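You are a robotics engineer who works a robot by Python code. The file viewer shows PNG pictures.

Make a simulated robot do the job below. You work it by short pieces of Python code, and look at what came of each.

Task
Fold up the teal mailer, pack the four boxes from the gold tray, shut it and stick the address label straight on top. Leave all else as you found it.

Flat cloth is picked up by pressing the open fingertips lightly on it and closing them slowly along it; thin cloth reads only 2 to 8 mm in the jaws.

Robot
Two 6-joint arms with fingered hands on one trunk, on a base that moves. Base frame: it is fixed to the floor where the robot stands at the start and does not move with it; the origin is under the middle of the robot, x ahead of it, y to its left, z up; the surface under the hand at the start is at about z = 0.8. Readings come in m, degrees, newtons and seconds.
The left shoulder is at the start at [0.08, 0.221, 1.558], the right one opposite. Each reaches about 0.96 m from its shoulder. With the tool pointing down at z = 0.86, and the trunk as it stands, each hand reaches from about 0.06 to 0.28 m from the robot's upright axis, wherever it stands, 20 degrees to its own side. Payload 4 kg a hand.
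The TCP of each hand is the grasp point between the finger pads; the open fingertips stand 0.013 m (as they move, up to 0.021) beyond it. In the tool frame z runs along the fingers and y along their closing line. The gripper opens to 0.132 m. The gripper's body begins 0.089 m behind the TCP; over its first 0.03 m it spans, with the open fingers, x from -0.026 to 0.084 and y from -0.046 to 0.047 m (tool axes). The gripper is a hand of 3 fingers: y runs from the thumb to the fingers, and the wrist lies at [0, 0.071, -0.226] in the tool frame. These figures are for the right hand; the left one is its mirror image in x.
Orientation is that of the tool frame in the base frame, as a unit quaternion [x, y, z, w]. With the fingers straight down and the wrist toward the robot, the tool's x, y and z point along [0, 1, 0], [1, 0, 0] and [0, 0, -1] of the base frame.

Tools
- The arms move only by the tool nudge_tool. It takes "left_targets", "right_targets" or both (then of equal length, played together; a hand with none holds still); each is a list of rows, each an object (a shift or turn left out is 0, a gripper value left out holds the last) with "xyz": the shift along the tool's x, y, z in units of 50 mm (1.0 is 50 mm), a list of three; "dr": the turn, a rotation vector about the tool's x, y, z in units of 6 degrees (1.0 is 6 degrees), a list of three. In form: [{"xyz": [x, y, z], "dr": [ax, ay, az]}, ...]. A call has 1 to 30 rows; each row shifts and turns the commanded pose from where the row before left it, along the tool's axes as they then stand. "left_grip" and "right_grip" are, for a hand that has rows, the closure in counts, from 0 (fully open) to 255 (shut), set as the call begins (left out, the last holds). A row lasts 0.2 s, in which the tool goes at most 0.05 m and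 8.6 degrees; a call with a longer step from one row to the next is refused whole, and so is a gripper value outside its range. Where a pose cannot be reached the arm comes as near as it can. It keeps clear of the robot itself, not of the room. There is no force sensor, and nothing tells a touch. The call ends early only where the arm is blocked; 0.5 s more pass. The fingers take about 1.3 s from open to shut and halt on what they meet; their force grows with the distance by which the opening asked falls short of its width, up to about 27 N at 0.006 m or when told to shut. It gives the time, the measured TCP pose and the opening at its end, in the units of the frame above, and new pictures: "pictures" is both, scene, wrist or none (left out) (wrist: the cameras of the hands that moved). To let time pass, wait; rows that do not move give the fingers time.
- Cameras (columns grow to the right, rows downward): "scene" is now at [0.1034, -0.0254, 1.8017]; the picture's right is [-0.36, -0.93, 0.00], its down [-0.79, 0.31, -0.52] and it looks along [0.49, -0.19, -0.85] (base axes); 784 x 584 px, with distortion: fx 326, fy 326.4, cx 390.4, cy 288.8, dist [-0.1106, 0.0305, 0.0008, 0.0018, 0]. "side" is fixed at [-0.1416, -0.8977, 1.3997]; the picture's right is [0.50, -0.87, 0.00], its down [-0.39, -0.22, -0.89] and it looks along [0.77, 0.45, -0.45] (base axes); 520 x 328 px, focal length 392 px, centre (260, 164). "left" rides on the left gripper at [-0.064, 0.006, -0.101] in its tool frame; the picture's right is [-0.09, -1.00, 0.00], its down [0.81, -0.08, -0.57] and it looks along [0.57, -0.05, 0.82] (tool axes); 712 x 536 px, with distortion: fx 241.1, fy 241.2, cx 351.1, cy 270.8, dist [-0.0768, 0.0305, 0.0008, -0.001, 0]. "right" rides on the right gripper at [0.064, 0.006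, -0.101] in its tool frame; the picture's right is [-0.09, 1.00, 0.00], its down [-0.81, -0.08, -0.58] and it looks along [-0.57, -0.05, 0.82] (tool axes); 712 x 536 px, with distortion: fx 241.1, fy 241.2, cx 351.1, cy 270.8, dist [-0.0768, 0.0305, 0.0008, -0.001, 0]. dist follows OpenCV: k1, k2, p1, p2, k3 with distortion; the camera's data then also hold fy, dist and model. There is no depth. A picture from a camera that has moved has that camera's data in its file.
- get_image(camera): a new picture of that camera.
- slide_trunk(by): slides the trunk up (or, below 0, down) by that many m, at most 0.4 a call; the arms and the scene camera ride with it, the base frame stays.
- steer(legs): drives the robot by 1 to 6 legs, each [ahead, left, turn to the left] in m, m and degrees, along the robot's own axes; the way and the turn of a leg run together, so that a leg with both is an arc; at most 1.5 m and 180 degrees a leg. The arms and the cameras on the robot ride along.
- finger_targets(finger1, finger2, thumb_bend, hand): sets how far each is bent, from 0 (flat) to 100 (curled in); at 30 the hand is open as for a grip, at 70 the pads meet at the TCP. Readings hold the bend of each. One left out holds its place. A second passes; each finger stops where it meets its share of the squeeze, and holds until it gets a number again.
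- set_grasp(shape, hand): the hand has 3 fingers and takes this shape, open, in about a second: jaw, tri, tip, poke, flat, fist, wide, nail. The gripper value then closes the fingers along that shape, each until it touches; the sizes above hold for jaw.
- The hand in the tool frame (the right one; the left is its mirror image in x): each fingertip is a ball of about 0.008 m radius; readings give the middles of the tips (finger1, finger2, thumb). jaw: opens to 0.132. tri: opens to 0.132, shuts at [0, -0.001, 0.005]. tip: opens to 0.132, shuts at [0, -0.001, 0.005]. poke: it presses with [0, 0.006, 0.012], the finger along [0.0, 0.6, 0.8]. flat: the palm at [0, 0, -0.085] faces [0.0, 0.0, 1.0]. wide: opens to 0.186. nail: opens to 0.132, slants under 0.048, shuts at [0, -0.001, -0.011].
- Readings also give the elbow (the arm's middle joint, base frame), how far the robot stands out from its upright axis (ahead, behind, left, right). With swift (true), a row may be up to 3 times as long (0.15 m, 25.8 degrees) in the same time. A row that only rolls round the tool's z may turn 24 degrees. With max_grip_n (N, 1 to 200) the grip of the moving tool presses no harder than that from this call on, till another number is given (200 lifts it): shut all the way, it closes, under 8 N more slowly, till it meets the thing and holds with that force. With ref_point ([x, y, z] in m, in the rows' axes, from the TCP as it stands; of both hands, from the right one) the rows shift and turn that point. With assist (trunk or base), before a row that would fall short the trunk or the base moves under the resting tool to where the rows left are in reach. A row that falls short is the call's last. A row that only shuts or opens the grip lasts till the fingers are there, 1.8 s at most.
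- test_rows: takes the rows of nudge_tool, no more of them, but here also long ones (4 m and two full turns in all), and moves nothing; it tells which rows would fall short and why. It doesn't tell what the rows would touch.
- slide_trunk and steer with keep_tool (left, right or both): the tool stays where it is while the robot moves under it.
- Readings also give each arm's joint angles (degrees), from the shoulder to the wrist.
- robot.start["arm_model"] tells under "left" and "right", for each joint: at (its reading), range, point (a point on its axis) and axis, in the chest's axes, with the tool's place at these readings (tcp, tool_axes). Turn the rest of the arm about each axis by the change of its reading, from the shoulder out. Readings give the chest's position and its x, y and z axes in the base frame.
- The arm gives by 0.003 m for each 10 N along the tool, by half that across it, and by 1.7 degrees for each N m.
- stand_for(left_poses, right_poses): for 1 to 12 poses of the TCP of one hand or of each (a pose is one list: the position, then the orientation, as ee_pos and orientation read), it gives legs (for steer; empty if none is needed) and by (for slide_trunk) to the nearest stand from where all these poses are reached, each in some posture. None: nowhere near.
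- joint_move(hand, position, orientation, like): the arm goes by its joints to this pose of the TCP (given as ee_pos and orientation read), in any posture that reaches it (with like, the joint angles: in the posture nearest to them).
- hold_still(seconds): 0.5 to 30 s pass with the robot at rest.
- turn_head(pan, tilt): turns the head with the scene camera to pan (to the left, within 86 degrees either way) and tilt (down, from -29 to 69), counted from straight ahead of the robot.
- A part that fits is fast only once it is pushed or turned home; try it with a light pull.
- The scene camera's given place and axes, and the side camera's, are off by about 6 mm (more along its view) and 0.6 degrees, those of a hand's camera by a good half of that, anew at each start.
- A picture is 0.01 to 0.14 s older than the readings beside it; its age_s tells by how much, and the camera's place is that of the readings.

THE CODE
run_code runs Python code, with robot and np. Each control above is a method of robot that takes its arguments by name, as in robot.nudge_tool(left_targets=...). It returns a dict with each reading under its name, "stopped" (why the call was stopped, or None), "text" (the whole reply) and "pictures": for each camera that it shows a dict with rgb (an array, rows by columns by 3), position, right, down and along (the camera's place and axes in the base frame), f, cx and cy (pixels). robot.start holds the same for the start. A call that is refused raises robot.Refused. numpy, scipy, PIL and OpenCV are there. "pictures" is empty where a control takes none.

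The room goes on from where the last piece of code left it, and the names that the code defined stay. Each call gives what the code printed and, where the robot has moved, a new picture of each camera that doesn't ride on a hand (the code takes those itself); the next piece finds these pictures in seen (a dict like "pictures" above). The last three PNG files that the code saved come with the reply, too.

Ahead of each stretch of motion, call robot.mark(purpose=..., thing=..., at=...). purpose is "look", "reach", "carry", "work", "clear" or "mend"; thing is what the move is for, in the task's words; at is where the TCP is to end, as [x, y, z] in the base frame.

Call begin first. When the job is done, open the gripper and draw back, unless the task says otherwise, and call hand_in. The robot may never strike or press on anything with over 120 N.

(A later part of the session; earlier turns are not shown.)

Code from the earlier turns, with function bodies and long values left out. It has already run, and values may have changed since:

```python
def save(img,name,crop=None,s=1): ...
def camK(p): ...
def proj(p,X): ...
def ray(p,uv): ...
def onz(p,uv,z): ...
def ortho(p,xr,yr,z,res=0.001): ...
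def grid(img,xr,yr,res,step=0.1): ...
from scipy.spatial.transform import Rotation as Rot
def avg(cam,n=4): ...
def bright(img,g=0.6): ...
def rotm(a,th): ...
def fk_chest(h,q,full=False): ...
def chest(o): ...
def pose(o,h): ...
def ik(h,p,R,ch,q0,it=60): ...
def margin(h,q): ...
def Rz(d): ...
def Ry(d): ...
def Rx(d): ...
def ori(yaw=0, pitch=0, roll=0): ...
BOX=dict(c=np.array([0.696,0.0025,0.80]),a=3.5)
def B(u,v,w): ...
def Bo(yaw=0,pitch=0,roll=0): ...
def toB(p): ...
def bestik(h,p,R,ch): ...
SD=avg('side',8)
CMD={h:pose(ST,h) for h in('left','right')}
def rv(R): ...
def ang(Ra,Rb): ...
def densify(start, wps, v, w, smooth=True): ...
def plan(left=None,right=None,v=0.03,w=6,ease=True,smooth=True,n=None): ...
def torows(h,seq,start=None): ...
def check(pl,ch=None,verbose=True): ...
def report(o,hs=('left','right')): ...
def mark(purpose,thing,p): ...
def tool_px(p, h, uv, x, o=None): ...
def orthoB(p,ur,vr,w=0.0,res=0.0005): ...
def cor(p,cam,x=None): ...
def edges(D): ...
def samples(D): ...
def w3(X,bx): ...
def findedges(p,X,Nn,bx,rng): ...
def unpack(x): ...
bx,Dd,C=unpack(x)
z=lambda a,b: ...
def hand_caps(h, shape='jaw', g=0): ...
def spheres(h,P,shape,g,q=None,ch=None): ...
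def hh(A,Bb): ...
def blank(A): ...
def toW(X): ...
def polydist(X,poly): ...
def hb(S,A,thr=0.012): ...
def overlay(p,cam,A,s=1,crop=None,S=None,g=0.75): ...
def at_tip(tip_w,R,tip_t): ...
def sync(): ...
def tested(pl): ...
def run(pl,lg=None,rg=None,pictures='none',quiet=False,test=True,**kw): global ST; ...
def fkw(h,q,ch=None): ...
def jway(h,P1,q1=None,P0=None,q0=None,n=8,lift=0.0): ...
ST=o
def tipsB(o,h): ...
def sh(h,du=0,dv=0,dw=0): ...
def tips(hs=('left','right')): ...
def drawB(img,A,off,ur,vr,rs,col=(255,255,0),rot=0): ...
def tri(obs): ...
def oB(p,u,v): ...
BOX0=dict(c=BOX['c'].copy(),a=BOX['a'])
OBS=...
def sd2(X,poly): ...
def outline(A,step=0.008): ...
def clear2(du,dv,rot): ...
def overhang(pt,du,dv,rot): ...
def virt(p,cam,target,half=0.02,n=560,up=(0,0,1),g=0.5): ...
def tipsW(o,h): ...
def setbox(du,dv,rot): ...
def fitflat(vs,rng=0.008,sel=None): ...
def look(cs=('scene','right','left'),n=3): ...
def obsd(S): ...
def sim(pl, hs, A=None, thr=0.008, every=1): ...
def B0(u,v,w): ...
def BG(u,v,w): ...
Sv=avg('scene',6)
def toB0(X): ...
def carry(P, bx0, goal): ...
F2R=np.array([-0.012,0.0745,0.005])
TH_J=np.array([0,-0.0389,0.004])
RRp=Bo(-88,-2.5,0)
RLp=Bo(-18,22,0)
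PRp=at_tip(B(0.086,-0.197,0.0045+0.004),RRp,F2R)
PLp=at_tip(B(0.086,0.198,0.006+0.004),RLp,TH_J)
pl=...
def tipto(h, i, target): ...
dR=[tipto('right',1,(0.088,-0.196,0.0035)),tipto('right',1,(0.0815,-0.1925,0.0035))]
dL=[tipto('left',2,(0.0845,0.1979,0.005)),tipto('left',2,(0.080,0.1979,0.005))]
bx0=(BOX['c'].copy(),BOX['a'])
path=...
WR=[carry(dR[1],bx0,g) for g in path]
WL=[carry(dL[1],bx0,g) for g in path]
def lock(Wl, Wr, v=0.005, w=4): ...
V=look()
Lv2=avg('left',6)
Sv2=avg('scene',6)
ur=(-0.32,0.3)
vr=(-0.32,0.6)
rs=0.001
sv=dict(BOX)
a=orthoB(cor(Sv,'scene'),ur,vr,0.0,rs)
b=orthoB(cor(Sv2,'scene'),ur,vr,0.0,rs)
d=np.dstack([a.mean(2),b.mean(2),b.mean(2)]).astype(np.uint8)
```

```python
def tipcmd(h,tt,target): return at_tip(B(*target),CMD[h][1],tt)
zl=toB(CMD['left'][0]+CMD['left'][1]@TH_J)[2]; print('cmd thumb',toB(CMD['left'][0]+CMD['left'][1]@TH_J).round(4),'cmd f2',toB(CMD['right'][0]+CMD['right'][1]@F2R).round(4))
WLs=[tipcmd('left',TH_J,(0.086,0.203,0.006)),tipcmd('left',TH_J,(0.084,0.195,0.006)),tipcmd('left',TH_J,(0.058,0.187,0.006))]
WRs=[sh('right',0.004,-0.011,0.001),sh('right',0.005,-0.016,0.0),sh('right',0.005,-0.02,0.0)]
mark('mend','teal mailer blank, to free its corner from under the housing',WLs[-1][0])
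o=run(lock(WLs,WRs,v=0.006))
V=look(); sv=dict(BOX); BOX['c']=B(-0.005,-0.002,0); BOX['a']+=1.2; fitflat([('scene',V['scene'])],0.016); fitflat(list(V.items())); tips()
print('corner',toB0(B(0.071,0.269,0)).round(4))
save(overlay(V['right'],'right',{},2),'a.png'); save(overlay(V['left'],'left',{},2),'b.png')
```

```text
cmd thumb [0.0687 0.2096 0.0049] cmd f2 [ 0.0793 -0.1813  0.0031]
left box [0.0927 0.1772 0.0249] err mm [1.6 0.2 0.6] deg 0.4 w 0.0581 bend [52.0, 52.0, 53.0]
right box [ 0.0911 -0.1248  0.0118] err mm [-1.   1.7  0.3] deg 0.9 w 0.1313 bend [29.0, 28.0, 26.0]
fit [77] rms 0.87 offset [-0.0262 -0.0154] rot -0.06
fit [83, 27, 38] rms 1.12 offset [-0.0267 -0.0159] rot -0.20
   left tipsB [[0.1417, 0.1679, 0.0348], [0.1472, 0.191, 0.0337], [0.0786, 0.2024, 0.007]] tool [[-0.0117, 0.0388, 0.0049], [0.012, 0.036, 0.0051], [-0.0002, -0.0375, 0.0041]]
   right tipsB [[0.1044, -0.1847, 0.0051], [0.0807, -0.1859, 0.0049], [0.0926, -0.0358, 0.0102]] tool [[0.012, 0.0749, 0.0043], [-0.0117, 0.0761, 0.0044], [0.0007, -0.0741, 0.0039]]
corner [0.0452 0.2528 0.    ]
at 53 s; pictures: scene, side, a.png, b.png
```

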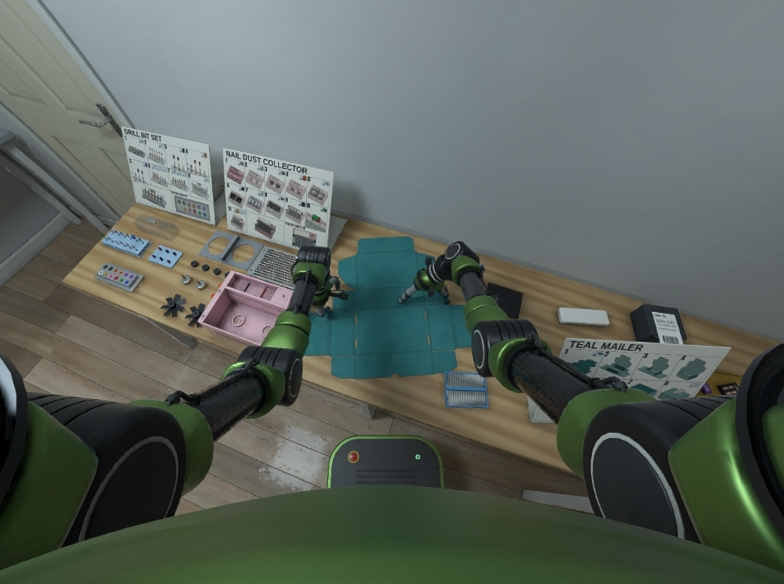

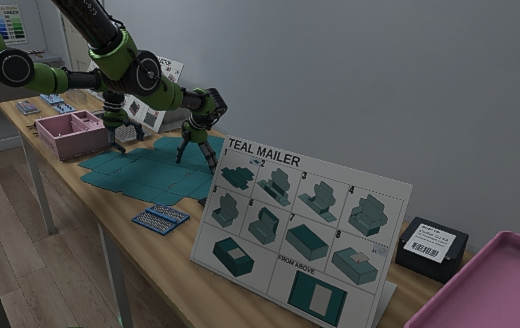

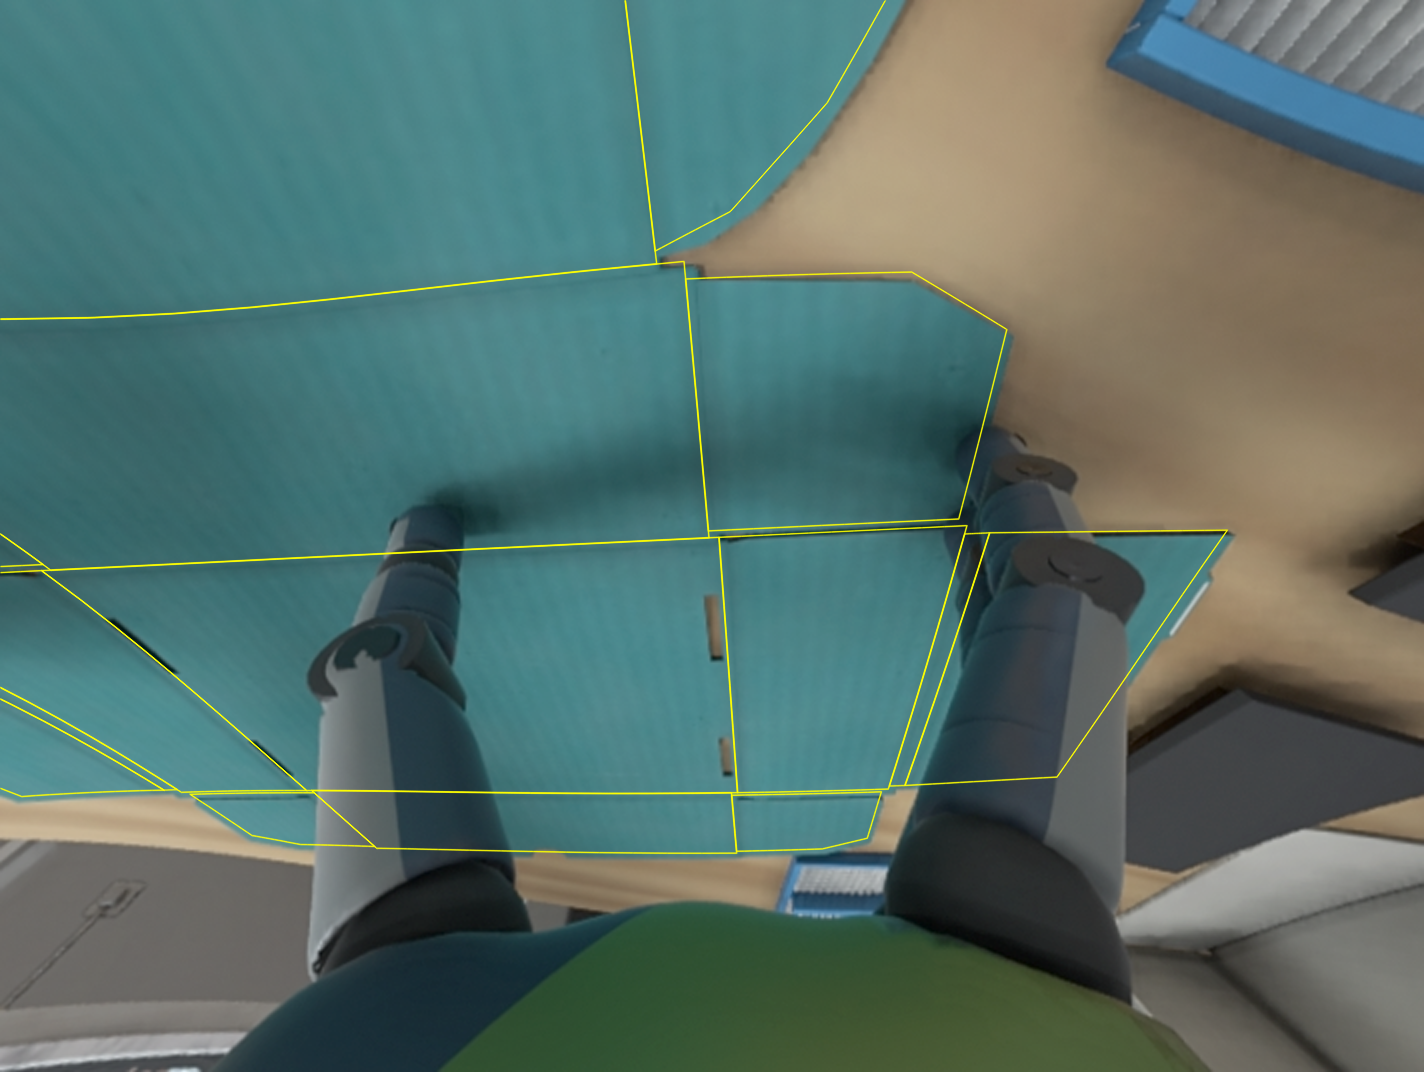

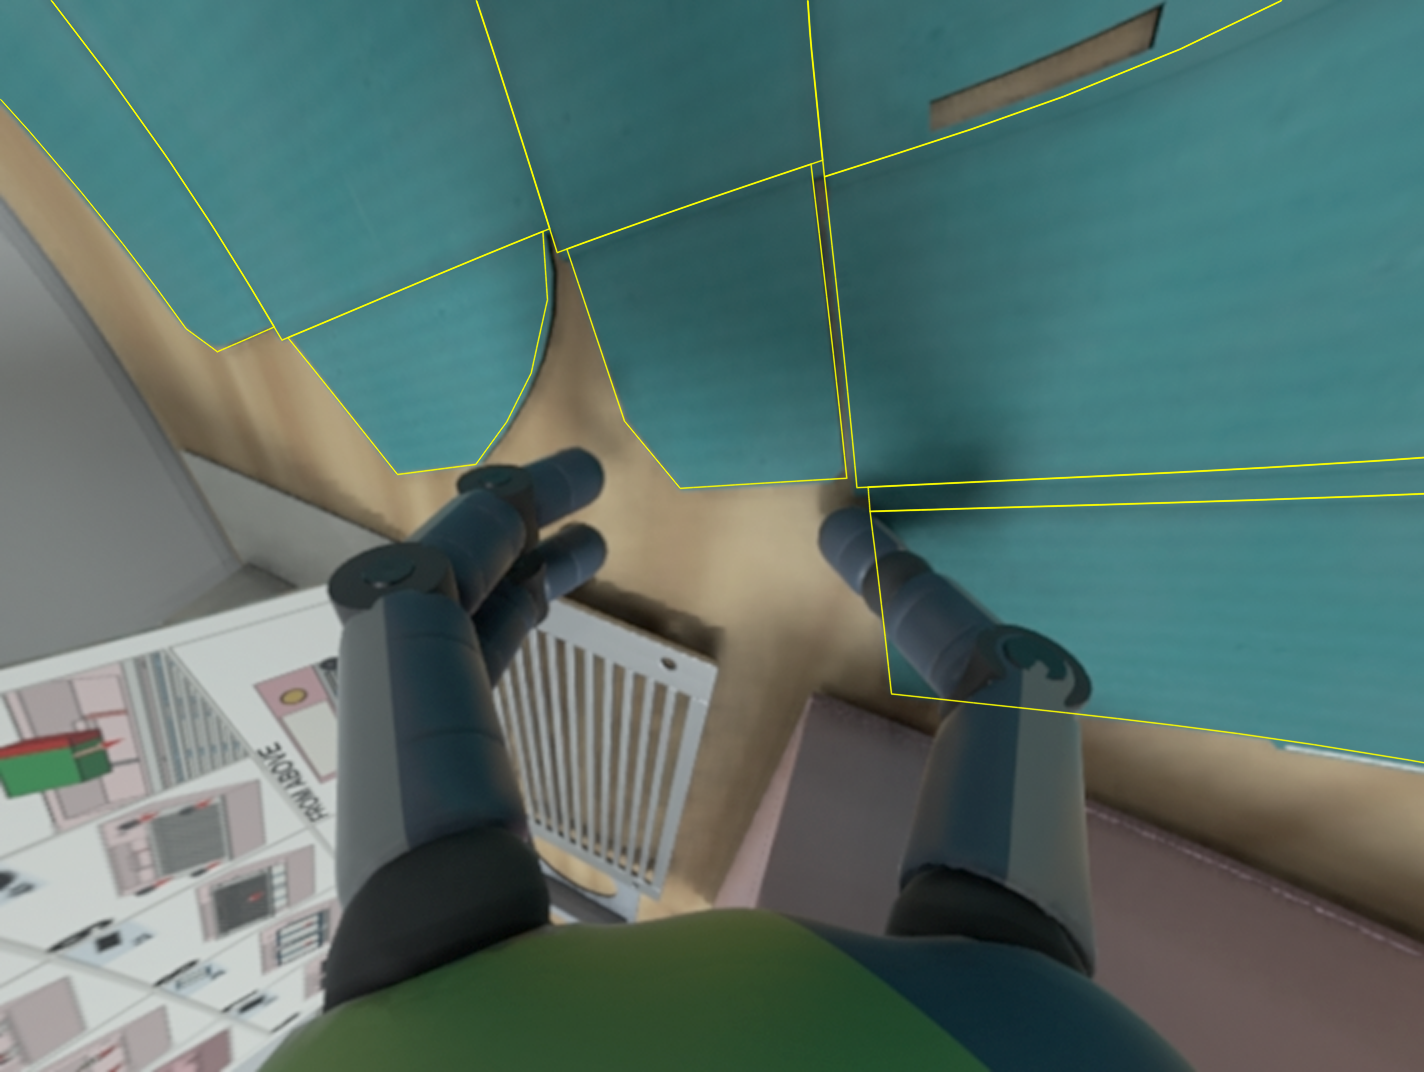

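```python
import heapq
OL2=np.vstack([outline({},0.003)[:,:2],[(s*u_,t*0.2725) for s in(1,-1) for t in(1,-1) for u_ in(0.028,0.04,0.054)]])
mF=(OL2[:,1]<-0.1)&(OL2[:,0]<-0.06); mG=(OL2[:,1]>0.1)&(OL2[:,0]>0.1); mP=(OL2[:,1]>0.24)
def clr(du,dv,rot):
    X=OL2@Rz(rot)[:2,:2].T+[du,dv]
    return (sd2(X[mF],OBS['filtF'][0]).min(),sd2(X[mG],OBS['grille'][0]).min(),min(np.linalg.norm(X[mP]-f,axis=1).min() for f in([0.063,0.278],[-0.082,0.337]))-0.010)
cache={}
def cl(k):
    if k not in cache: cache[k]=min(clr(k[0]*0.002,k[1]*0.002,k[2]*0.5))
    return cache[k]
st=(-13,-8,0); print(clr(-0.0267,-0.0159,-0.2))
pq=[(0,st)]; best={st:0}; par={}
while pq:
    c_,k=heapq.heappop(pq)
    if c_>best[k]: continue
    if overhang((-0.1496,0.1135),k[0]*0.002,k[1]*0.002,k[2]*0.5)>0.019 and cl(k)>0.003: break
    for d in[(a_,b_,e_) for a_ in(-1,0,1) for b_ in(-1,0,1) for e_ in(-1,0,1) if(a_,b_,e_)!=(0,0,0)]:
        n=(k[0]+d[0],k[1]+d[1],k[2]+d[2])
        if not(-46<=n[0]<=-10 and -9<=n[1]<=20 and -10<=n[2]<=4): continue
        m=cl(n)
        if m<-0.004: continue
        cc=c_+np.linalg.norm(d)*(1+(max(0,0.005-m)/0.001)**2)
        if cc<best.get(n,1e9): best[n]=cc; par[n]=k; heapq.heappush(pq,(cc,n))
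pth=[k]
while pth[-1] in par: pth.append(par[pth[-1]])
pth=[(a_*0.002,b_*0.002,e_*0.5) for a_,b_,e_ in pth[::-1]]
for g in pth[::2]+[pth[-1]]: print(np.round(g,3),(np.array(clr(*g))*1000).round(1))
```

```text
(np.float64(-0.0025727112405357928), np.float64(0.03583009109697813), np.float64(0.020789042018704934))
[-0.026 -0.016  0.   ] [-1.3 35.  20.8]
[-0.022 -0.014  1.   ] [ 4.8 28.6 18.7]
[-0.022 -0.01   1.   ] [ 4.9 24.6 15.8]
[-0.022 -0.006  1.   ] [ 5.2 20.6 13.2]
[-0.022 -0.002  1.   ] [ 5.4 16.6 11.1]
[-0.022  0.002  1.   ] [ 5.5 12.6  9.6]
[-0.022  0.006  1.   ] [5.9 8.6 8.8]
[-0.022  0.01   0.5  ] [7.1 6.8 6.3]
[-0.024  0.014  0.   ] [6.5 5.  5.8]
[-0.028  0.018 -0.5  ] [4.2 3.4 7.4]
[-0.03   0.022 -1.5  ] [2.7 3.9 4.8]
[-0.034  0.026 -2.5  ] [5.4 4.5 4.4]
[-0.038  0.028 -3.   ] [7.9 5.  6.2]
[-0.042  0.028 -3.   ] [ 7.4  5.1 10.2]
[-0.046  0.028 -3.   ] [ 7.   5.4 14.2]
[-0.05   0.028 -3.   ] [ 6.5  5.9 18.2]
[-0.054  0.028 -3.   ] [ 6.   7.4 22.2]
[-0.058  0.028 -3.   ] [ 5.5  8.8 24.8]
[-0.062  0.028 -3.   ] [ 5.  10.2 25.2]
[-0.066  0.03  -3.   ] [ 6.5  9.8 23.5]
[-0.07   0.032 -3.   ] [ 8.   9.4 21.5]
[-0.074  0.036 -3.   ] [11.5  7.1 18. ]
[-0.078  0.04  -3.   ] [ 7.8  4.8 15.3]
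[-0.078  0.04  -3.   ] [ 7.8  4.8 15.3]
at 53 s; pictures: none, as the robot has not moved
```

```python
GOAL=(-0.080,0.037,-2.5); print(np.array(clr(*GOAL))*1000,overhang((-0.1496,0.1135),*GOAL))
RLs=ori(BOX0['a']+GOAL[2]-18,55,0)
PLw=at_tip(BG(-0.172,0.117,-0.014),RLs,TH_J)
PRh=(B(0.037,-0.035,0.0115+0.005),Bo(-98,0.3,0))
pl=plan(left=[sh('left',0.002,0,0.025),(B(-0.03,0.18,0.08),Bo(-18,32,0)),(B(-0.17,0.17,0.065),Bo(-19,50,0)),(PLw[0]+[0.0,0,0.02],RLs),PLw],
        right=[sh('right',-0.002,0.003,0.014),(PRh[0]+[0,0,0.008],PRh[1]),PRh],v=0.035,w=7)
sim(pl,{'left':('jaw',140,140),'right':('jaw',0,0)},{})
mark('reach','base of the teal mailer, to slide it to the table edge',PRh[0])
o=run(pl); sync()
V=look(); fitflat(list(V.items())); tips()
```

```text
[ 7.50885257  6.53627552 20.04516259] 0.020420984902329378
left rows 13 min margin 12 max err 0.0001 max joint step 10 end q [-30. -39.   0. 103.  -4. -49.  15.]
right rows 13 min margin 36 max err 0.0002 max joint step 3 end q [-12.  16.   0.  61.  41. -69.  95.]
0  R{eKr: (3, f12), Sr: (3, f22), Pr: (6, f22), TABLE: (5, f12)}
12  R{base: (4, f12), Sr: (6, f12), TABLE: (6, f12)}
left box [-0.2017  0.168   0.0194] err mm [ 1.1 -2.  -0.8] deg 0.3 w 0.0599 bend [52.0, 52.0, 52.0]
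right box [ 0.0337 -0.0333  0.0165] err mm [-3.3  1.7 -0. ] deg 0.2 w 0.1319 bend [30.0, 30.0, 26.0]
fit [116, 31, 36] rms 1.23 offset [-0.0274 -0.0141] rot -0.15
   left tipsB [[-0.1805, 0.1463, 0.0484], [-0.1736, 0.169, 0.0461], [-0.2189, 0.1731, -0.0151]] tool [[-0.0117, 0.0388, 0.0049], [0.012, 0.036, 0.0051], [0.0001, -0.0392, 0.0039]]
   right tipsB [[0.0362, -0.1112, 0.0117], [0.012, -0.1069, 0.0118], [0.0452, 0.0382, 0.0123]] tool [[0.0123, 0.0751, 0.0051], [-0.0123, 0.0742, 0.0049], [0.0007, -0.0741, 0.0039]]
at 57 s; pictures: scene, side
```

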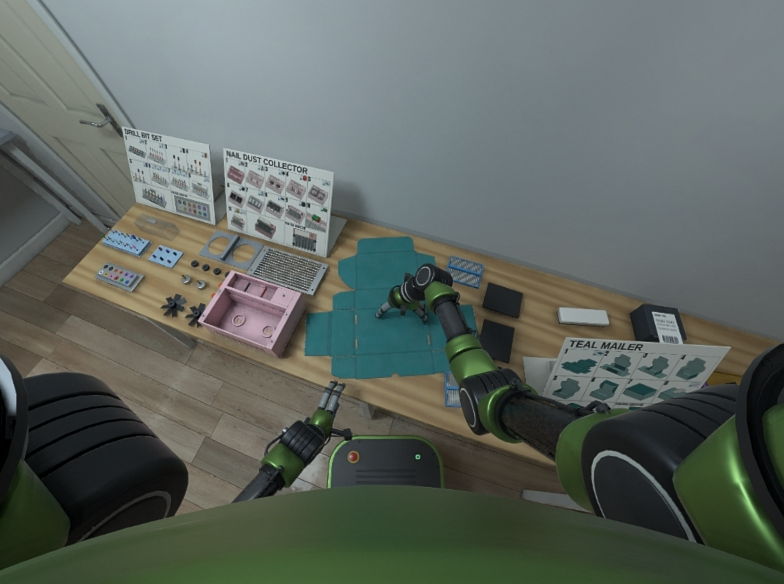

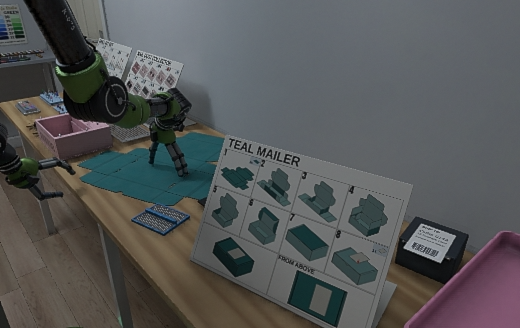

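```python
path=[(-0.022,-0.008,0.8),(-0.022,0.008,0.6),(-0.025,0.016,-0.2),(-0.030,0.023,-1.5),(-0.038,0.028,-3),(-0.06,0.029,-3),(-0.07,0.033,-2.8),GOAL]
Pp=sh('right',dv=0.003,dw=-0.0075); bx0=(BOX['c'].copy(),BOX['a'])
Wp=[sh('right',dv=0.003,dw=-0.003),Pp]+[carry(Pp,bx0,g) for g in path]
mark('carry','teal mailer blank to the table edge',Wp[-1][0])
o=run(plan(right=Wp[:5],v=0.006,w=1.5,ease=False))
V=look(); setbox(*path[2]); fitflat([('scene',V['scene'])],0.016); fitflat(list(V.items())); tips(['right']); print(path[2])
```

```text
right box [ 0.0371 -0.0051  0.0104] err mm [ 0.5 -3.1  1.4] deg 0.4 w 0.1313 bend [30.0, 30.0, 30.0]
Traceback (most recent call last):
  File "code47", line 7, in <module>
    V=look(); setbox(*path[2]); fitflat([('scene',V['scene'])],0.016); fitflat(list(V.items())); tips(['right']); print(path[2])
                                ~~~~~~~^^^^^^^^^^^^^^^^^^^^^^^^^^^^^^
  File "code31", line 14, in fitflat
    s=least_squares(res,[bx[0],bx[1],bx[3]],loss='soft_l1'); bx[[0,1,3]]=s.x
  File "code31", line 13, in res
    return np.concatenate(r)
           ~~~~~~~~~~~~~~^^^
ValueError: need at least one array to concatenate
at 59 s; pictures: scene, side
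```

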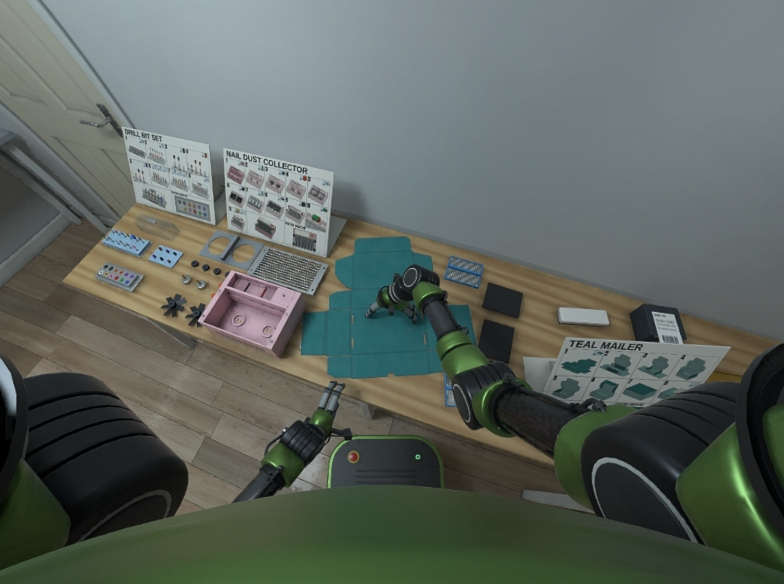

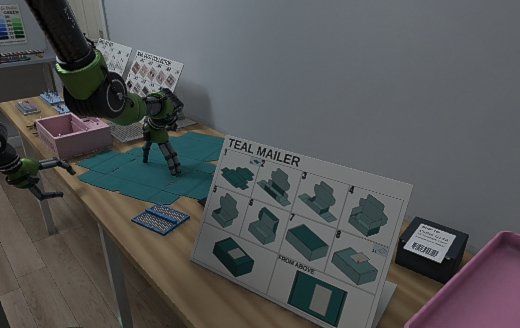

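```python
setbox(-0.024,-0.002,0.3); fitflat([('scene',V['scene'])],0.016); fitflat(list(V.items())); tips(['right'])
print('corner',toB0(B(0.071,0.269,0)).round(4),'tab',toB0(B(0.054,0.2725,0)).round(4),toB0(B(0.028,0.2725,0)).round(4))
save(overlay(V['scene'],'scene',{},5,(270,215,520,395)),'b.png')
Lv3=avg('left',6)
save(np.hstack([virt(V['right'],'right',B0(-0.01,0.28,0.01),0.08,800,g=0.5),virt(Lv3,'left',B0(0.0,0.28,0.0),0.06,800,g=0.5)]),'a.png')
```

```text
fit [108] rms 0.28 offset [-0.0257 -0.0038] rot -0.06
fit [117, 36, 30] rms 0.97 offset [-0.0253 -0.0028] rot -0.25
   right tipsB [[0.037, -0.0925, 0.0056], [0.0128, -0.0882, 0.0057], [0.046, 0.0583, 0.0061]] tool [[0.0123, 0.0751, 0.0051], [-0.0123, 0.0742, 0.0049], [0.0004, -0.0755, 0.004]]
corner [0.0468 0.2659 0.    ] tab [0.0298 0.2695 0.    ] [0.0039 0.2696 0.    ]
at 59 s; pictures: b.png, a.png
```

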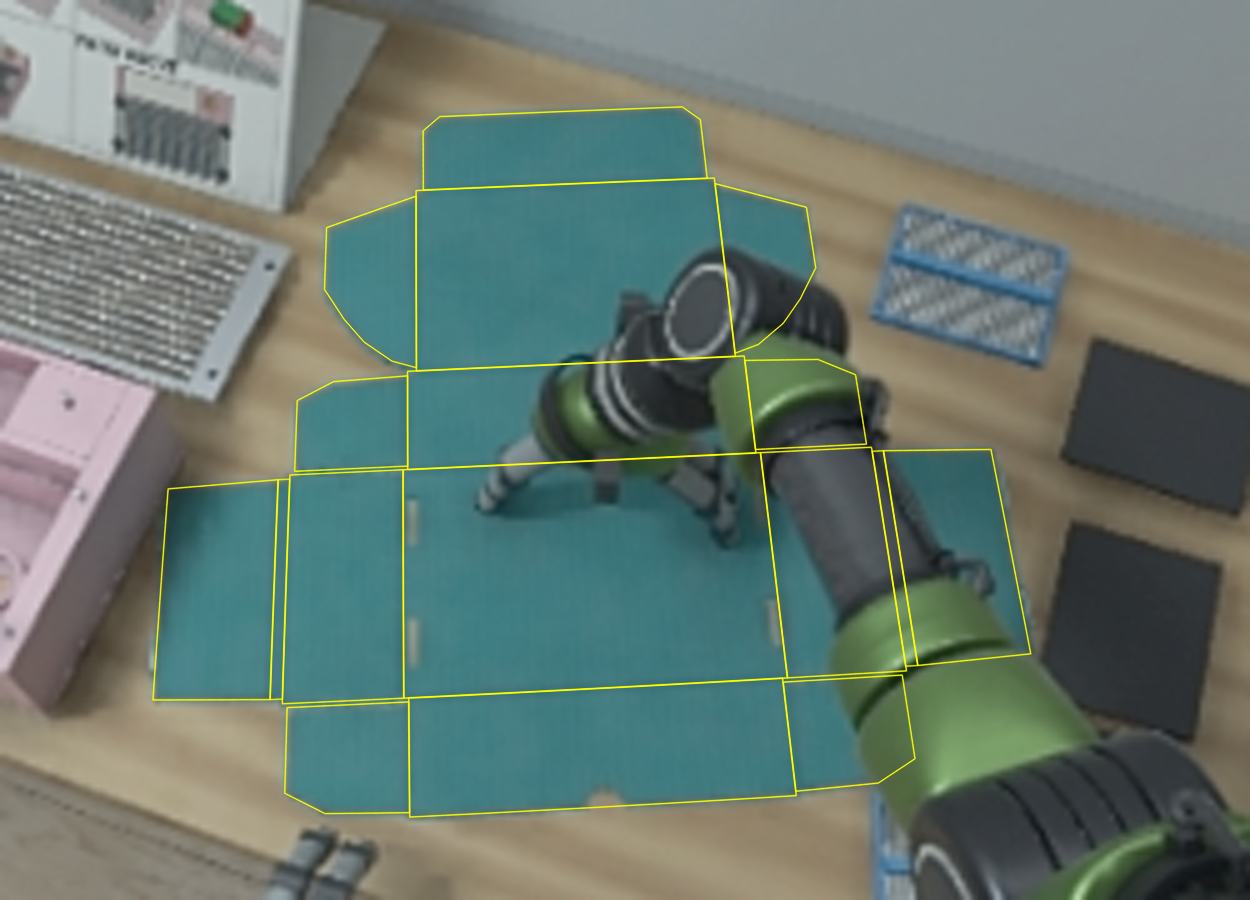

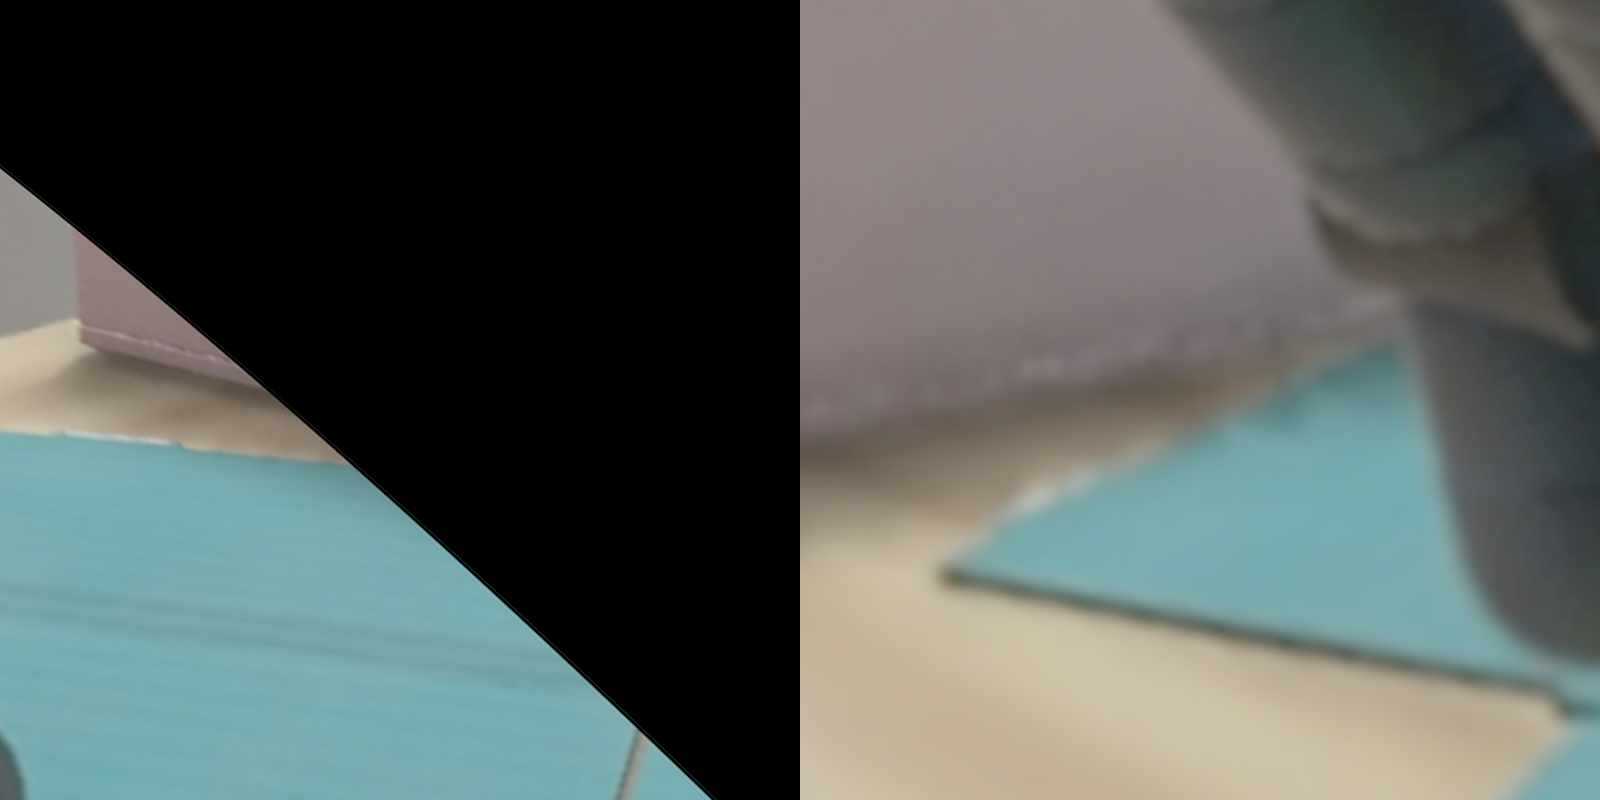

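```python
def hug(du,rot,gap=0.001):
    X=OL2[mP]@Rz(rot)[:2,:2].T+[du,0]
    d=((X-[0.072,0.256])@[0.375,0.927]).max(); return (-gap-d)/0.927
for du in np.arange(-0.025,-0.091,-0.005):
    print(round(du,3),' | '.join('r%d dv%.3f f%.0f oh%.0f'%(rot,hug(du,rot),clr(du,hug(du,rot),rot)[0]*1000,1000*overhang((-0.1496,0.1135),du,hug(du,rot),rot)) for rot in(0,-3,-5,-7,-9)))
# the other way round
for rot in(16,19,22,25,28):
    rr=[]
    for du in np.arange(-0.075,-0.04,0.002):
        for dv in np.arange(-0.05,-0.01,0.002):
            X=OL2@Rz(rot)[:2,:2].T+[du,dv]
            m=min(sd2(X,OBS[k][0]).min() for k in('filtF','grille','pad1','pink','cardL','filtB'))
            if m>0.001: rr.append((overhang((-0.1452,0.163),du,dv,rot),overhang((-0.071,0.269),du,dv,rot),du,dv,m))
    print(rot,np.round(max(rr),3) if rr else None)
```

```text
-0.025 r0 dv-0.004 f0 oh-44 | r-3 dv-0.005 f-5 oh-47 | r-5 dv-0.006 f-7 oh-49 | r-7 dv-0.006 f-10 oh-52 | r-9 dv-0.006 f-11 oh-54
-0.03 r0 dv-0.002 f-4 oh-38 | r-3 dv-0.003 f-8 oh-42 | r-5 dv-0.004 f-10 oh-44 | r-7 dv-0.004 f-12 oh-46 | r-9 dv-0.004 f-9 oh-49
-0.035 r0 dv0.000 f-7 oh-33 | r-3 dv-0.001 f-10 oh-36 | r-5 dv-0.002 f-12 oh-39 | r-7 dv-0.002 f-13 oh-41 | r-9 dv-0.002 f-8 oh-43
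-0.04 r0 dv0.003 f-9 oh-28 | r-3 dv0.001 f-12 oh-31 | r-5 dv0.000 f-16 oh-33 | r-7 dv0.000 f-11 oh-36 | r-9 dv0.000 f-7 oh-38
-0.045 r0 dv0.005 f-11 oh-22 | r-3 dv0.003 f-15 oh-26 | r-5 dv0.002 f-14 oh-28 | r-7 dv0.002 f-10 oh-30 | r-9 dv0.002 f-6 oh-33
-0.05 r0 dv0.007 f-14 oh-17 | r-3 dv0.005 f-16 oh-20 | r-5 dv0.004 f-13 oh-22 | r-7 dv0.004 f-8 oh-25 | r-9 dv0.004 f-5 oh-27
-0.055 r0 dv0.009 f-16 oh-12 | r-3 dv0.007 f-15 oh-15 | r-5 dv0.006 f-11 oh-17 | r-7 dv0.006 f-7 oh-19 | r-9 dv0.006 f-4 oh-22
-0.06 r0 dv0.011 f-18 oh-6 | r-3 dv0.009 f-14 oh-9 | r-5 dv0.008 f-10 oh-12 | r-7 dv0.008 f-6 oh-14 | r-9 dv0.008 f-2 oh-16
-0.065 r0 dv0.013 f-17 oh-1 | r-3 dv0.011 f-12 oh-4 | r-5 dv0.010 f-9 oh-6 | r-7 dv0.010 f-4 oh-9 | r-9 dv0.010 f-1 oh-11
-0.07 r0 dv0.015 f-15 oh5 | r-3 dv0.013 f-11 oh1 | r-5 dv0.012 f-7 oh-1 | r-7 dv0.012 f-3 oh-3 | r-9 dv0.012 f-3 oh-6
-0.075 r0 dv0.017 f-14 oh10 | r-3 dv0.015 f-9 oh7 | r-5 dv0.015 f-6 oh5 | r-7 dv0.014 f-4 oh2 | r-9 dv0.014 f-8 oh-0
-0.08 r0 dv0.019 f-12 oh15 | r-3 dv0.017 f-8 oh12 | r-5 dv0.017 f-4 oh10 | r-7 dv0.016 f-6 oh8 | r-9 dv0.016 f-13 oh5
-0.085 r0 dv0.021 f-11 oh21 | r-3 dv0.019 f-7 oh18 | r-5 dv0.019 f-5 oh15 | r-7 dv0.018 f-11 oh13 | r-9 dv0.018 f-18 oh11
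-0.09 r0 dv0.023 f-10 oh26 | r-3 dv0.021 f-5 oh23 | r-5 dv0.021 f-10 oh21 | r-7 dv0.020 f-16 oh18 | r-9 dv0.020 f-23 oh16
16 [ 0.007  0.016 -0.053 -0.024  0.001]
19 [ 0.009  0.025 -0.055 -0.028  0.001]
22 [ 0.006  0.029 -0.055 -0.038  0.002]
25 None
28 None
at 59 s; pictures: none, as the robot has not moved
```

```python
pm=pose(ST,'right')[0]; Pp=(np.r_[pm[:2],CMD['right'][0][2]-0.0005],CMD['right'][1]); bx0=(BOX['c'].copy(),BOX['a'])
path=[(-0.036,-0.002,-2.5),(-0.06,0.009,-4),(-0.087,0.0205,-3)]
Wp=[carry(Pp,bx0,g) for g in path]
mark('carry','teal mailer blank to the table edge',Wp[-1][0])
o=run(plan(right=Wp[:2],v=0.006,w=1.5,ease=False))
V=look()
def findflat(V,lo,hi):
    best=None
    for s in np.linspace(0,1,7):
        g=np.array(lo)*(1-s)+np.array(hi)*s; setbox(*g); bx=np.r_[BOX['c'],BOX['a']]; X,Nn=samples(Dd)
        n=len(findedges(cor(V['scene'],'scene'),X,Nn,bx,0.012))
        if best is None or n>best[0]: best=(n,g)
    setbox(*best[1]); fitflat([('scene',V['scene'])],0.014); fitflat(list(V.items()))
findflat(V,(-0.025,-0.003,-0.25),path[1]); tips(['right'])
save(overlay(V['scene'],'scene',{},5,(270,225,520,425)),'b.png')
```

```text
right box [ 0.0028 -0.0069  0.0103] err mm [3.5 0.1 1.8] deg 0.7 w 0.1318 bend [30.0, 30.0, 30.0]
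fit [113] rms 0.30 offset [-0.0407 -0.0006] rot -0.75
fit [118, 33, 29] rms 1.55 offset [-0.0408  0.0005] rot -0.97
   right tipsB [[0.0162, -0.086, 0.0054], [-0.0078, -0.0804, 0.0053], [0.0328, 0.0619, 0.0056]] tool [[0.0123, 0.0751, 0.0051], [-0.0123, 0.0742, 0.0049], [0.0004, -0.0732, 0.0046]]
at 61 s; pictures: scene, side, b.png
```

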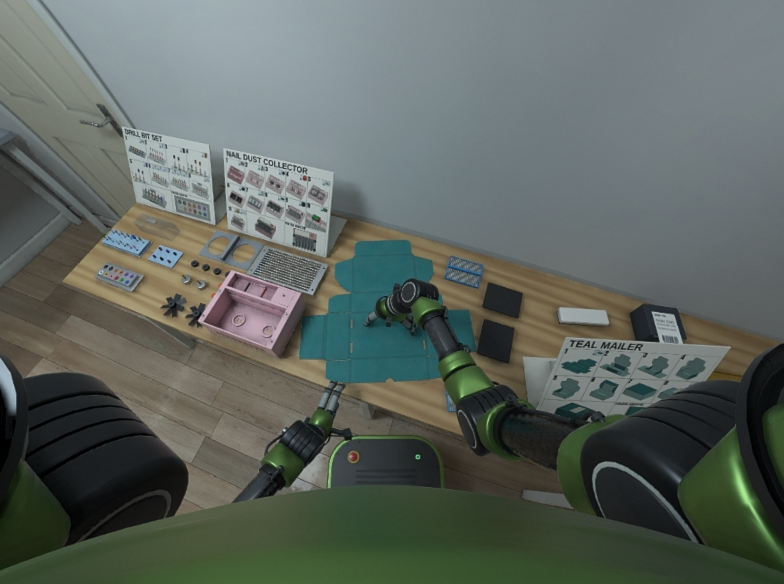

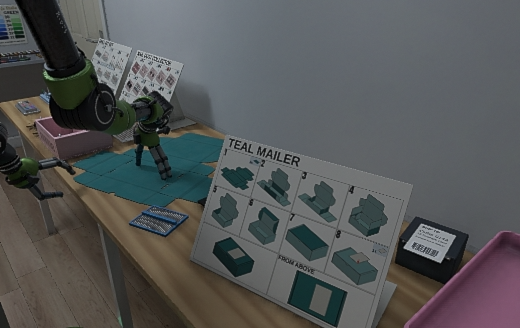

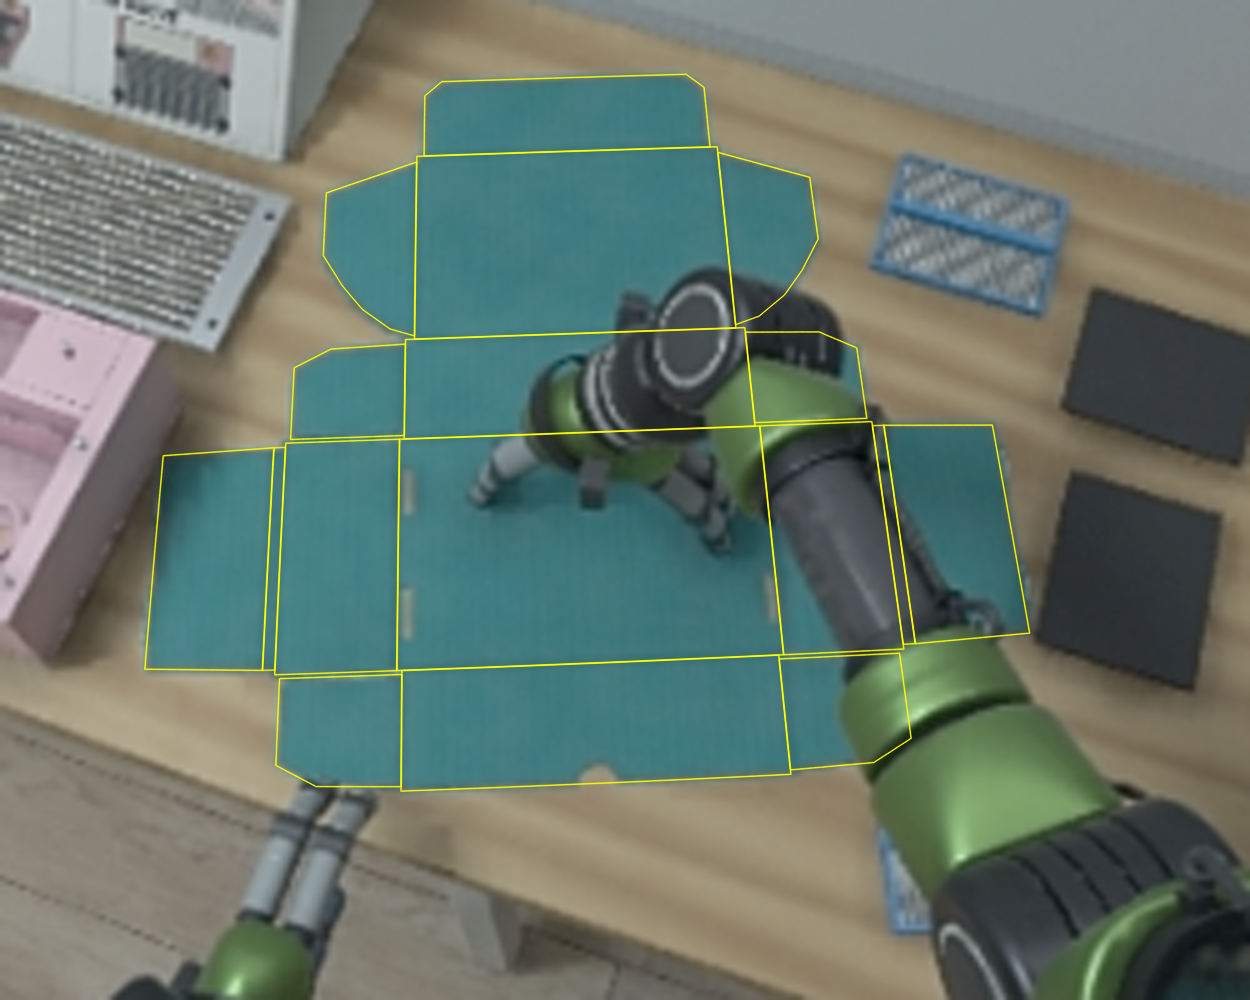

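```python
SD3=avg('side',8)
def orthoB0(p,cam,ur,vr,w,rs):
    sv=dict(BOX); BOX.update(BOX0); im=orthoB(cor(p,cam),ur,vr,w,rs); BOX.update(sv); return im
ur=(-0.36,-0.1); vr=(-0.36,-0.06); rs=0.0004
a=grid(bright(orthoB0(SD,'side',ur,vr,0.004,rs),0.6),ur,vr,rs,0.02 if 0 else 0.05); b=grid(bright(orthoB0(SD3,'side',ur,vr,0.004,rs),0.6),ur,vr,rs,0.05)
save(np.hstack([a,b]),'a.png'); save(overlay(V['right'],'right',{},2),'b.png')
```

```text
at 61 s; pictures: a.png, b.png
```

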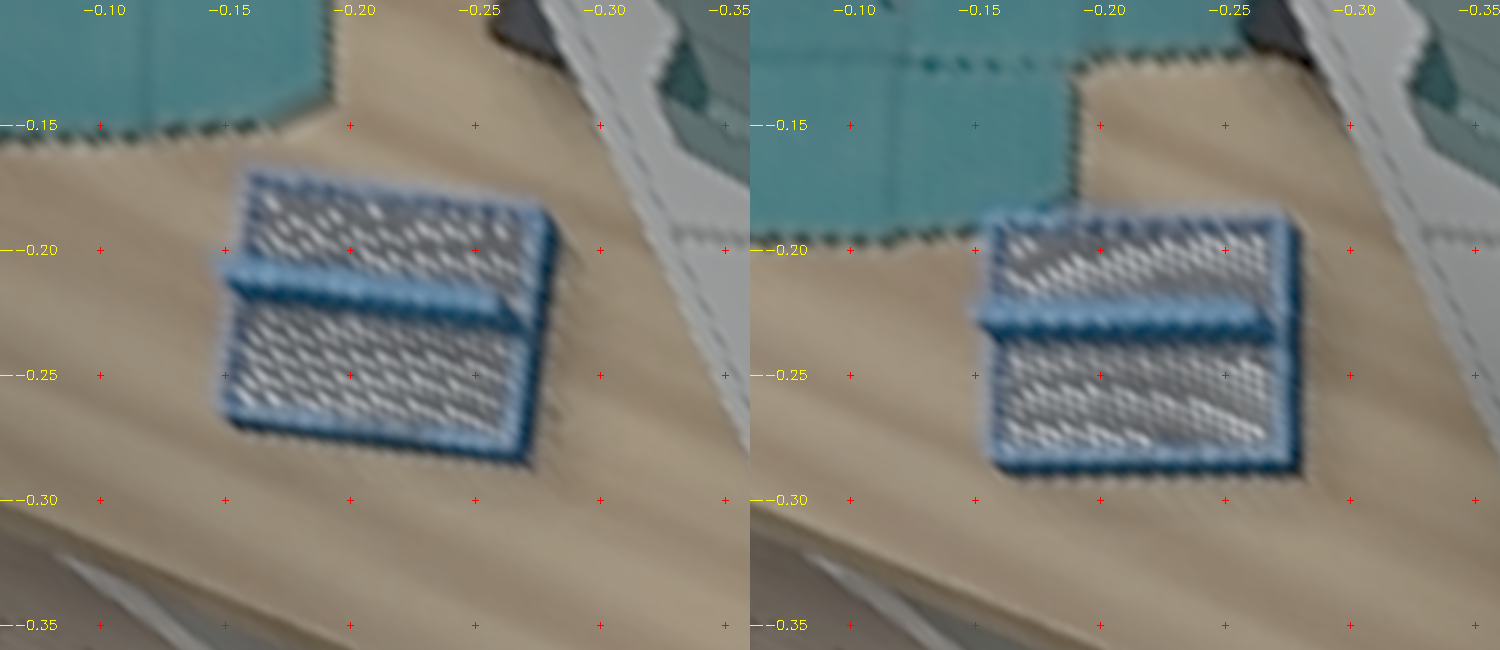

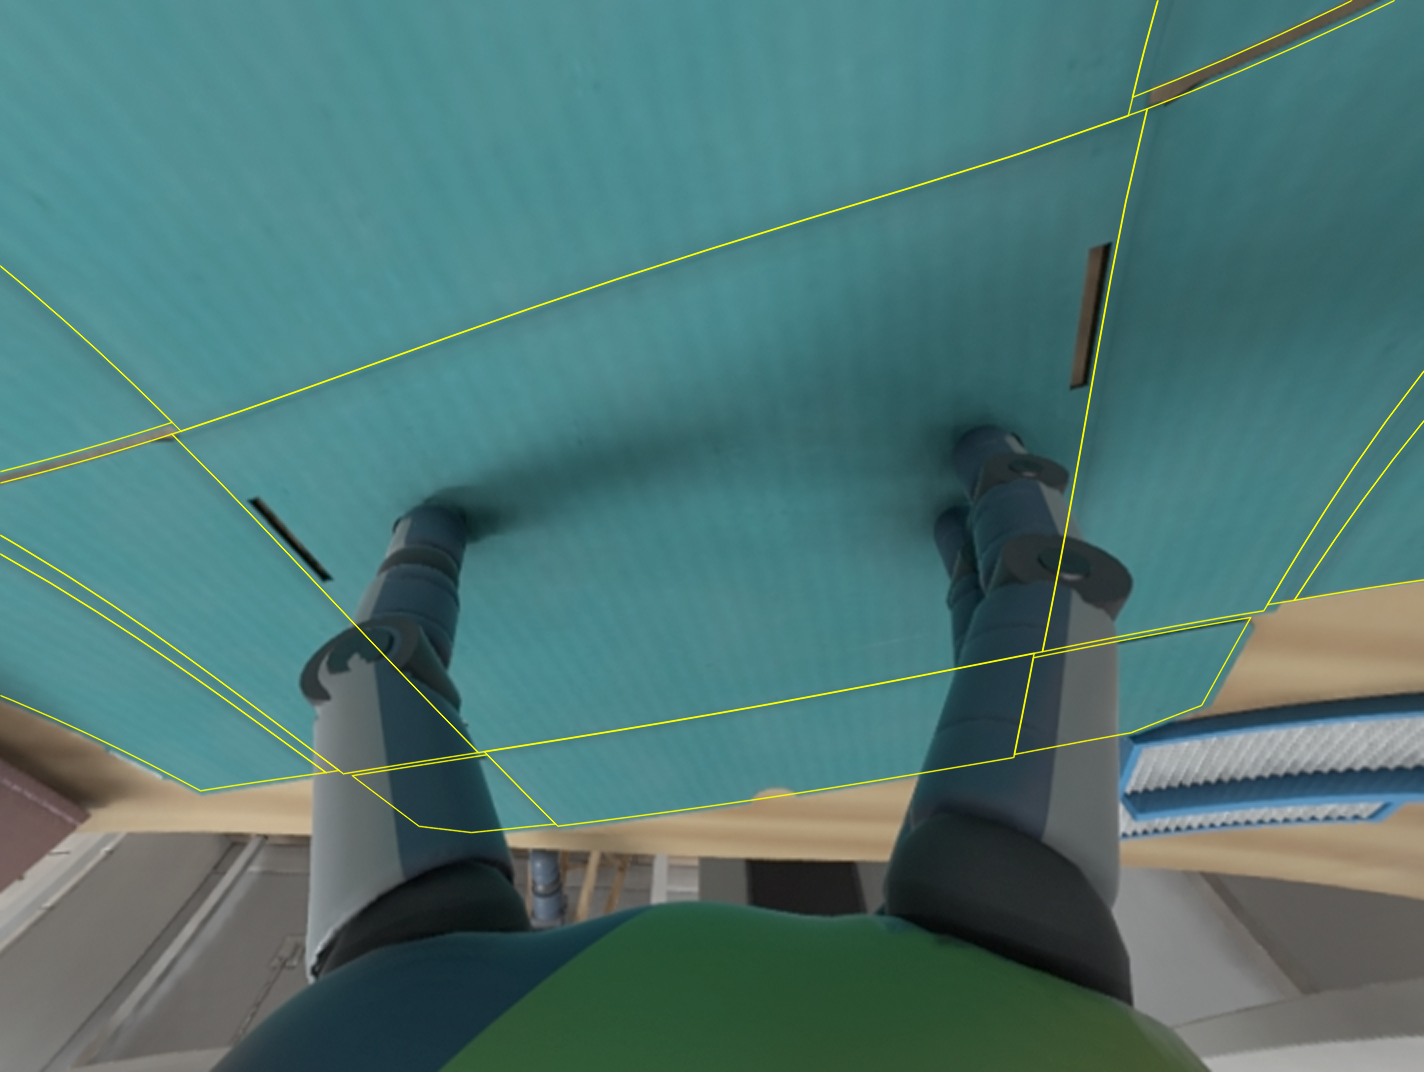

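```python
OBS['filtF']=([(-0.187,-0.161),(-0.187,-0.282),(-0.286,-0.282),(-0.286,-0.162)],0.012)
print('now',clr(-0.0408,0.0005,-0.97))
mR=OL2[:,1]<-0.24
def clr4(du,dv,rot):
    X=OL2@Rz(rot)[:2,:2].T+[du,dv]
    return np.array([sd2(X[mF],OBS['filtF'][0]).min(),sd2(X[mG],OBS['grille'][0]).min(),sd2(X[mP],OBS['pink'][0]).min(),sd2(X[mR],OBS['pad1'][0]).min()])
for rot in(4,7,10,13,16,19,22,25):
    rr=[]
    for du in np.arange(-0.1,-0.04,0.002):
        for dv in np.arange(-0.04,0.03,0.002):
            c=clr4(du,dv,rot)
            if c[0]>-0.001 and c[1:].min()>0.001: rr.append((overhang((-0.1452,0.163),du,dv,rot),overhang((-0.1496,0.1135),du,dv,rot),overhang((-0.071,0.269),du,dv,rot),du,dv,*c))
    print(rot,np.round(max(rr),3) if rr else None)
```

```text
now (np.float64(-0.0004594190287628419), np.float64(0.02313601106784732), np.float64(0.019888059082721427))
4 [ 0.009 -0.009 -0.008 -0.054  0.01  -0.     0.001  0.002  0.016]
7 [ 0.016 -0.005  0.005 -0.06   0.002  0.     0.002  0.015  0.01 ]
10 [ 0.022 -0.001  0.018 -0.066 -0.004  0.     0.002  0.027  0.006]
13 [ 0.028  0.003  0.03  -0.072 -0.01  -0.     0.002  0.039  0.003]
16 [ 0.03   0.002  0.039 -0.074 -0.016 -0.     0.002  0.051  0.002]
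19 [ 0.033  0.004  0.049 -0.078 -0.02   0.001  0.001  0.062  0.003]
22 [ 0.007 -0.025  0.03  -0.056 -0.038  0.03   0.002  0.078  0.001]
25 None
at 61 s; pictures: none, as the robot has not moved
```

```python
RLp=Bo(-14,22,0)
PLp=at_tip(B(0.085,0.21,0.0105),RLp,TH_J)
pl=plan(left=[(B(-0.18,0.17,0.08),Bo(-18,48,0)),(B(-0.02,0.19,0.085),Bo(-15,30,0)),(PLp[0]+[0,0,0.02],RLp),PLp],v=0.035,w=7)
sim(pl,{'left':('jaw',140,140),'right':('jaw',0,0)},{})
mark('reach','far edge of the left flap of the teal mailer',PLp[0])
o=run(pl); CMD['left']=pose(ST,'left'); tips(['left'])
GOAL=(-0.072,-0.010,13)
g0=np.r_[toB0(BOX['c'])[:2],BOX['a']-BOX0['a']]; bx0=(BOX['c'].copy(),BOX['a'])
def arcpath(g0,g1,n):
    th=g1[2]-g0[2]; R2_=Rz(th)[:2,:2]; pc=np.linalg.solve(R2_-np.eye(2),np.array(g1[:2])-g0[:2]); c=g0[:2]-pc
    return [(*(c+Rz(th*k/n)[:2,:2]@pc),g0[2]+th*k/n) for k in range(1,n+1)]
path=arcpath(g0,GOAL,6)
for g in path: print(np.round(g,3),(clr4(*g)*1000).round(1))
```

```text
left rows 13 min margin 9 max err 0.0000 max joint step 10 end q [ -2.  21.   0.  58.  -3. -97. -10.]
12  L{Il: (7, th2), TABLE: (-3, th2)}
left box [0.1188 0.2032 0.0271] err mm [ 0.3  1.6 -1.7] deg 0.4 w 0.0599 bend [52.0, 52.0, 52.0]
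   left tipsB [[0.1527, 0.1826, 0.0368], [0.156, 0.2062, 0.0356], [0.0849, 0.2118, 0.009]] tool [[-0.0117, 0.0388, 0.0049], [0.012, 0.036, 0.0051], [0.0001, -0.0392, 0.0039]]
[-4.600e-02 -1.000e-03  1.355e+00] [-0.7 16.6  7.1  6.7]
[-5.100e-02 -2.000e-03  3.684e+00] [-0.1 12.5 12.3  5.4]
[-5.700e-02 -4.000e-03  6.013e+00] [ 0.1  9.  18.2  4.3]
[-6.200e-02 -6.000e-03  8.342e+00] [ 0.3  6.2 24.6  3.5]
[-6.7000e-02 -8.0000e-03  1.0671e+01] [ 0.3  4.  31.7  3. ]
[-7.2e-02 -1.0e-02  1.3e+01] [-0.4  2.5 39.3  2.7]
at 64 s; pictures: scene, side
```

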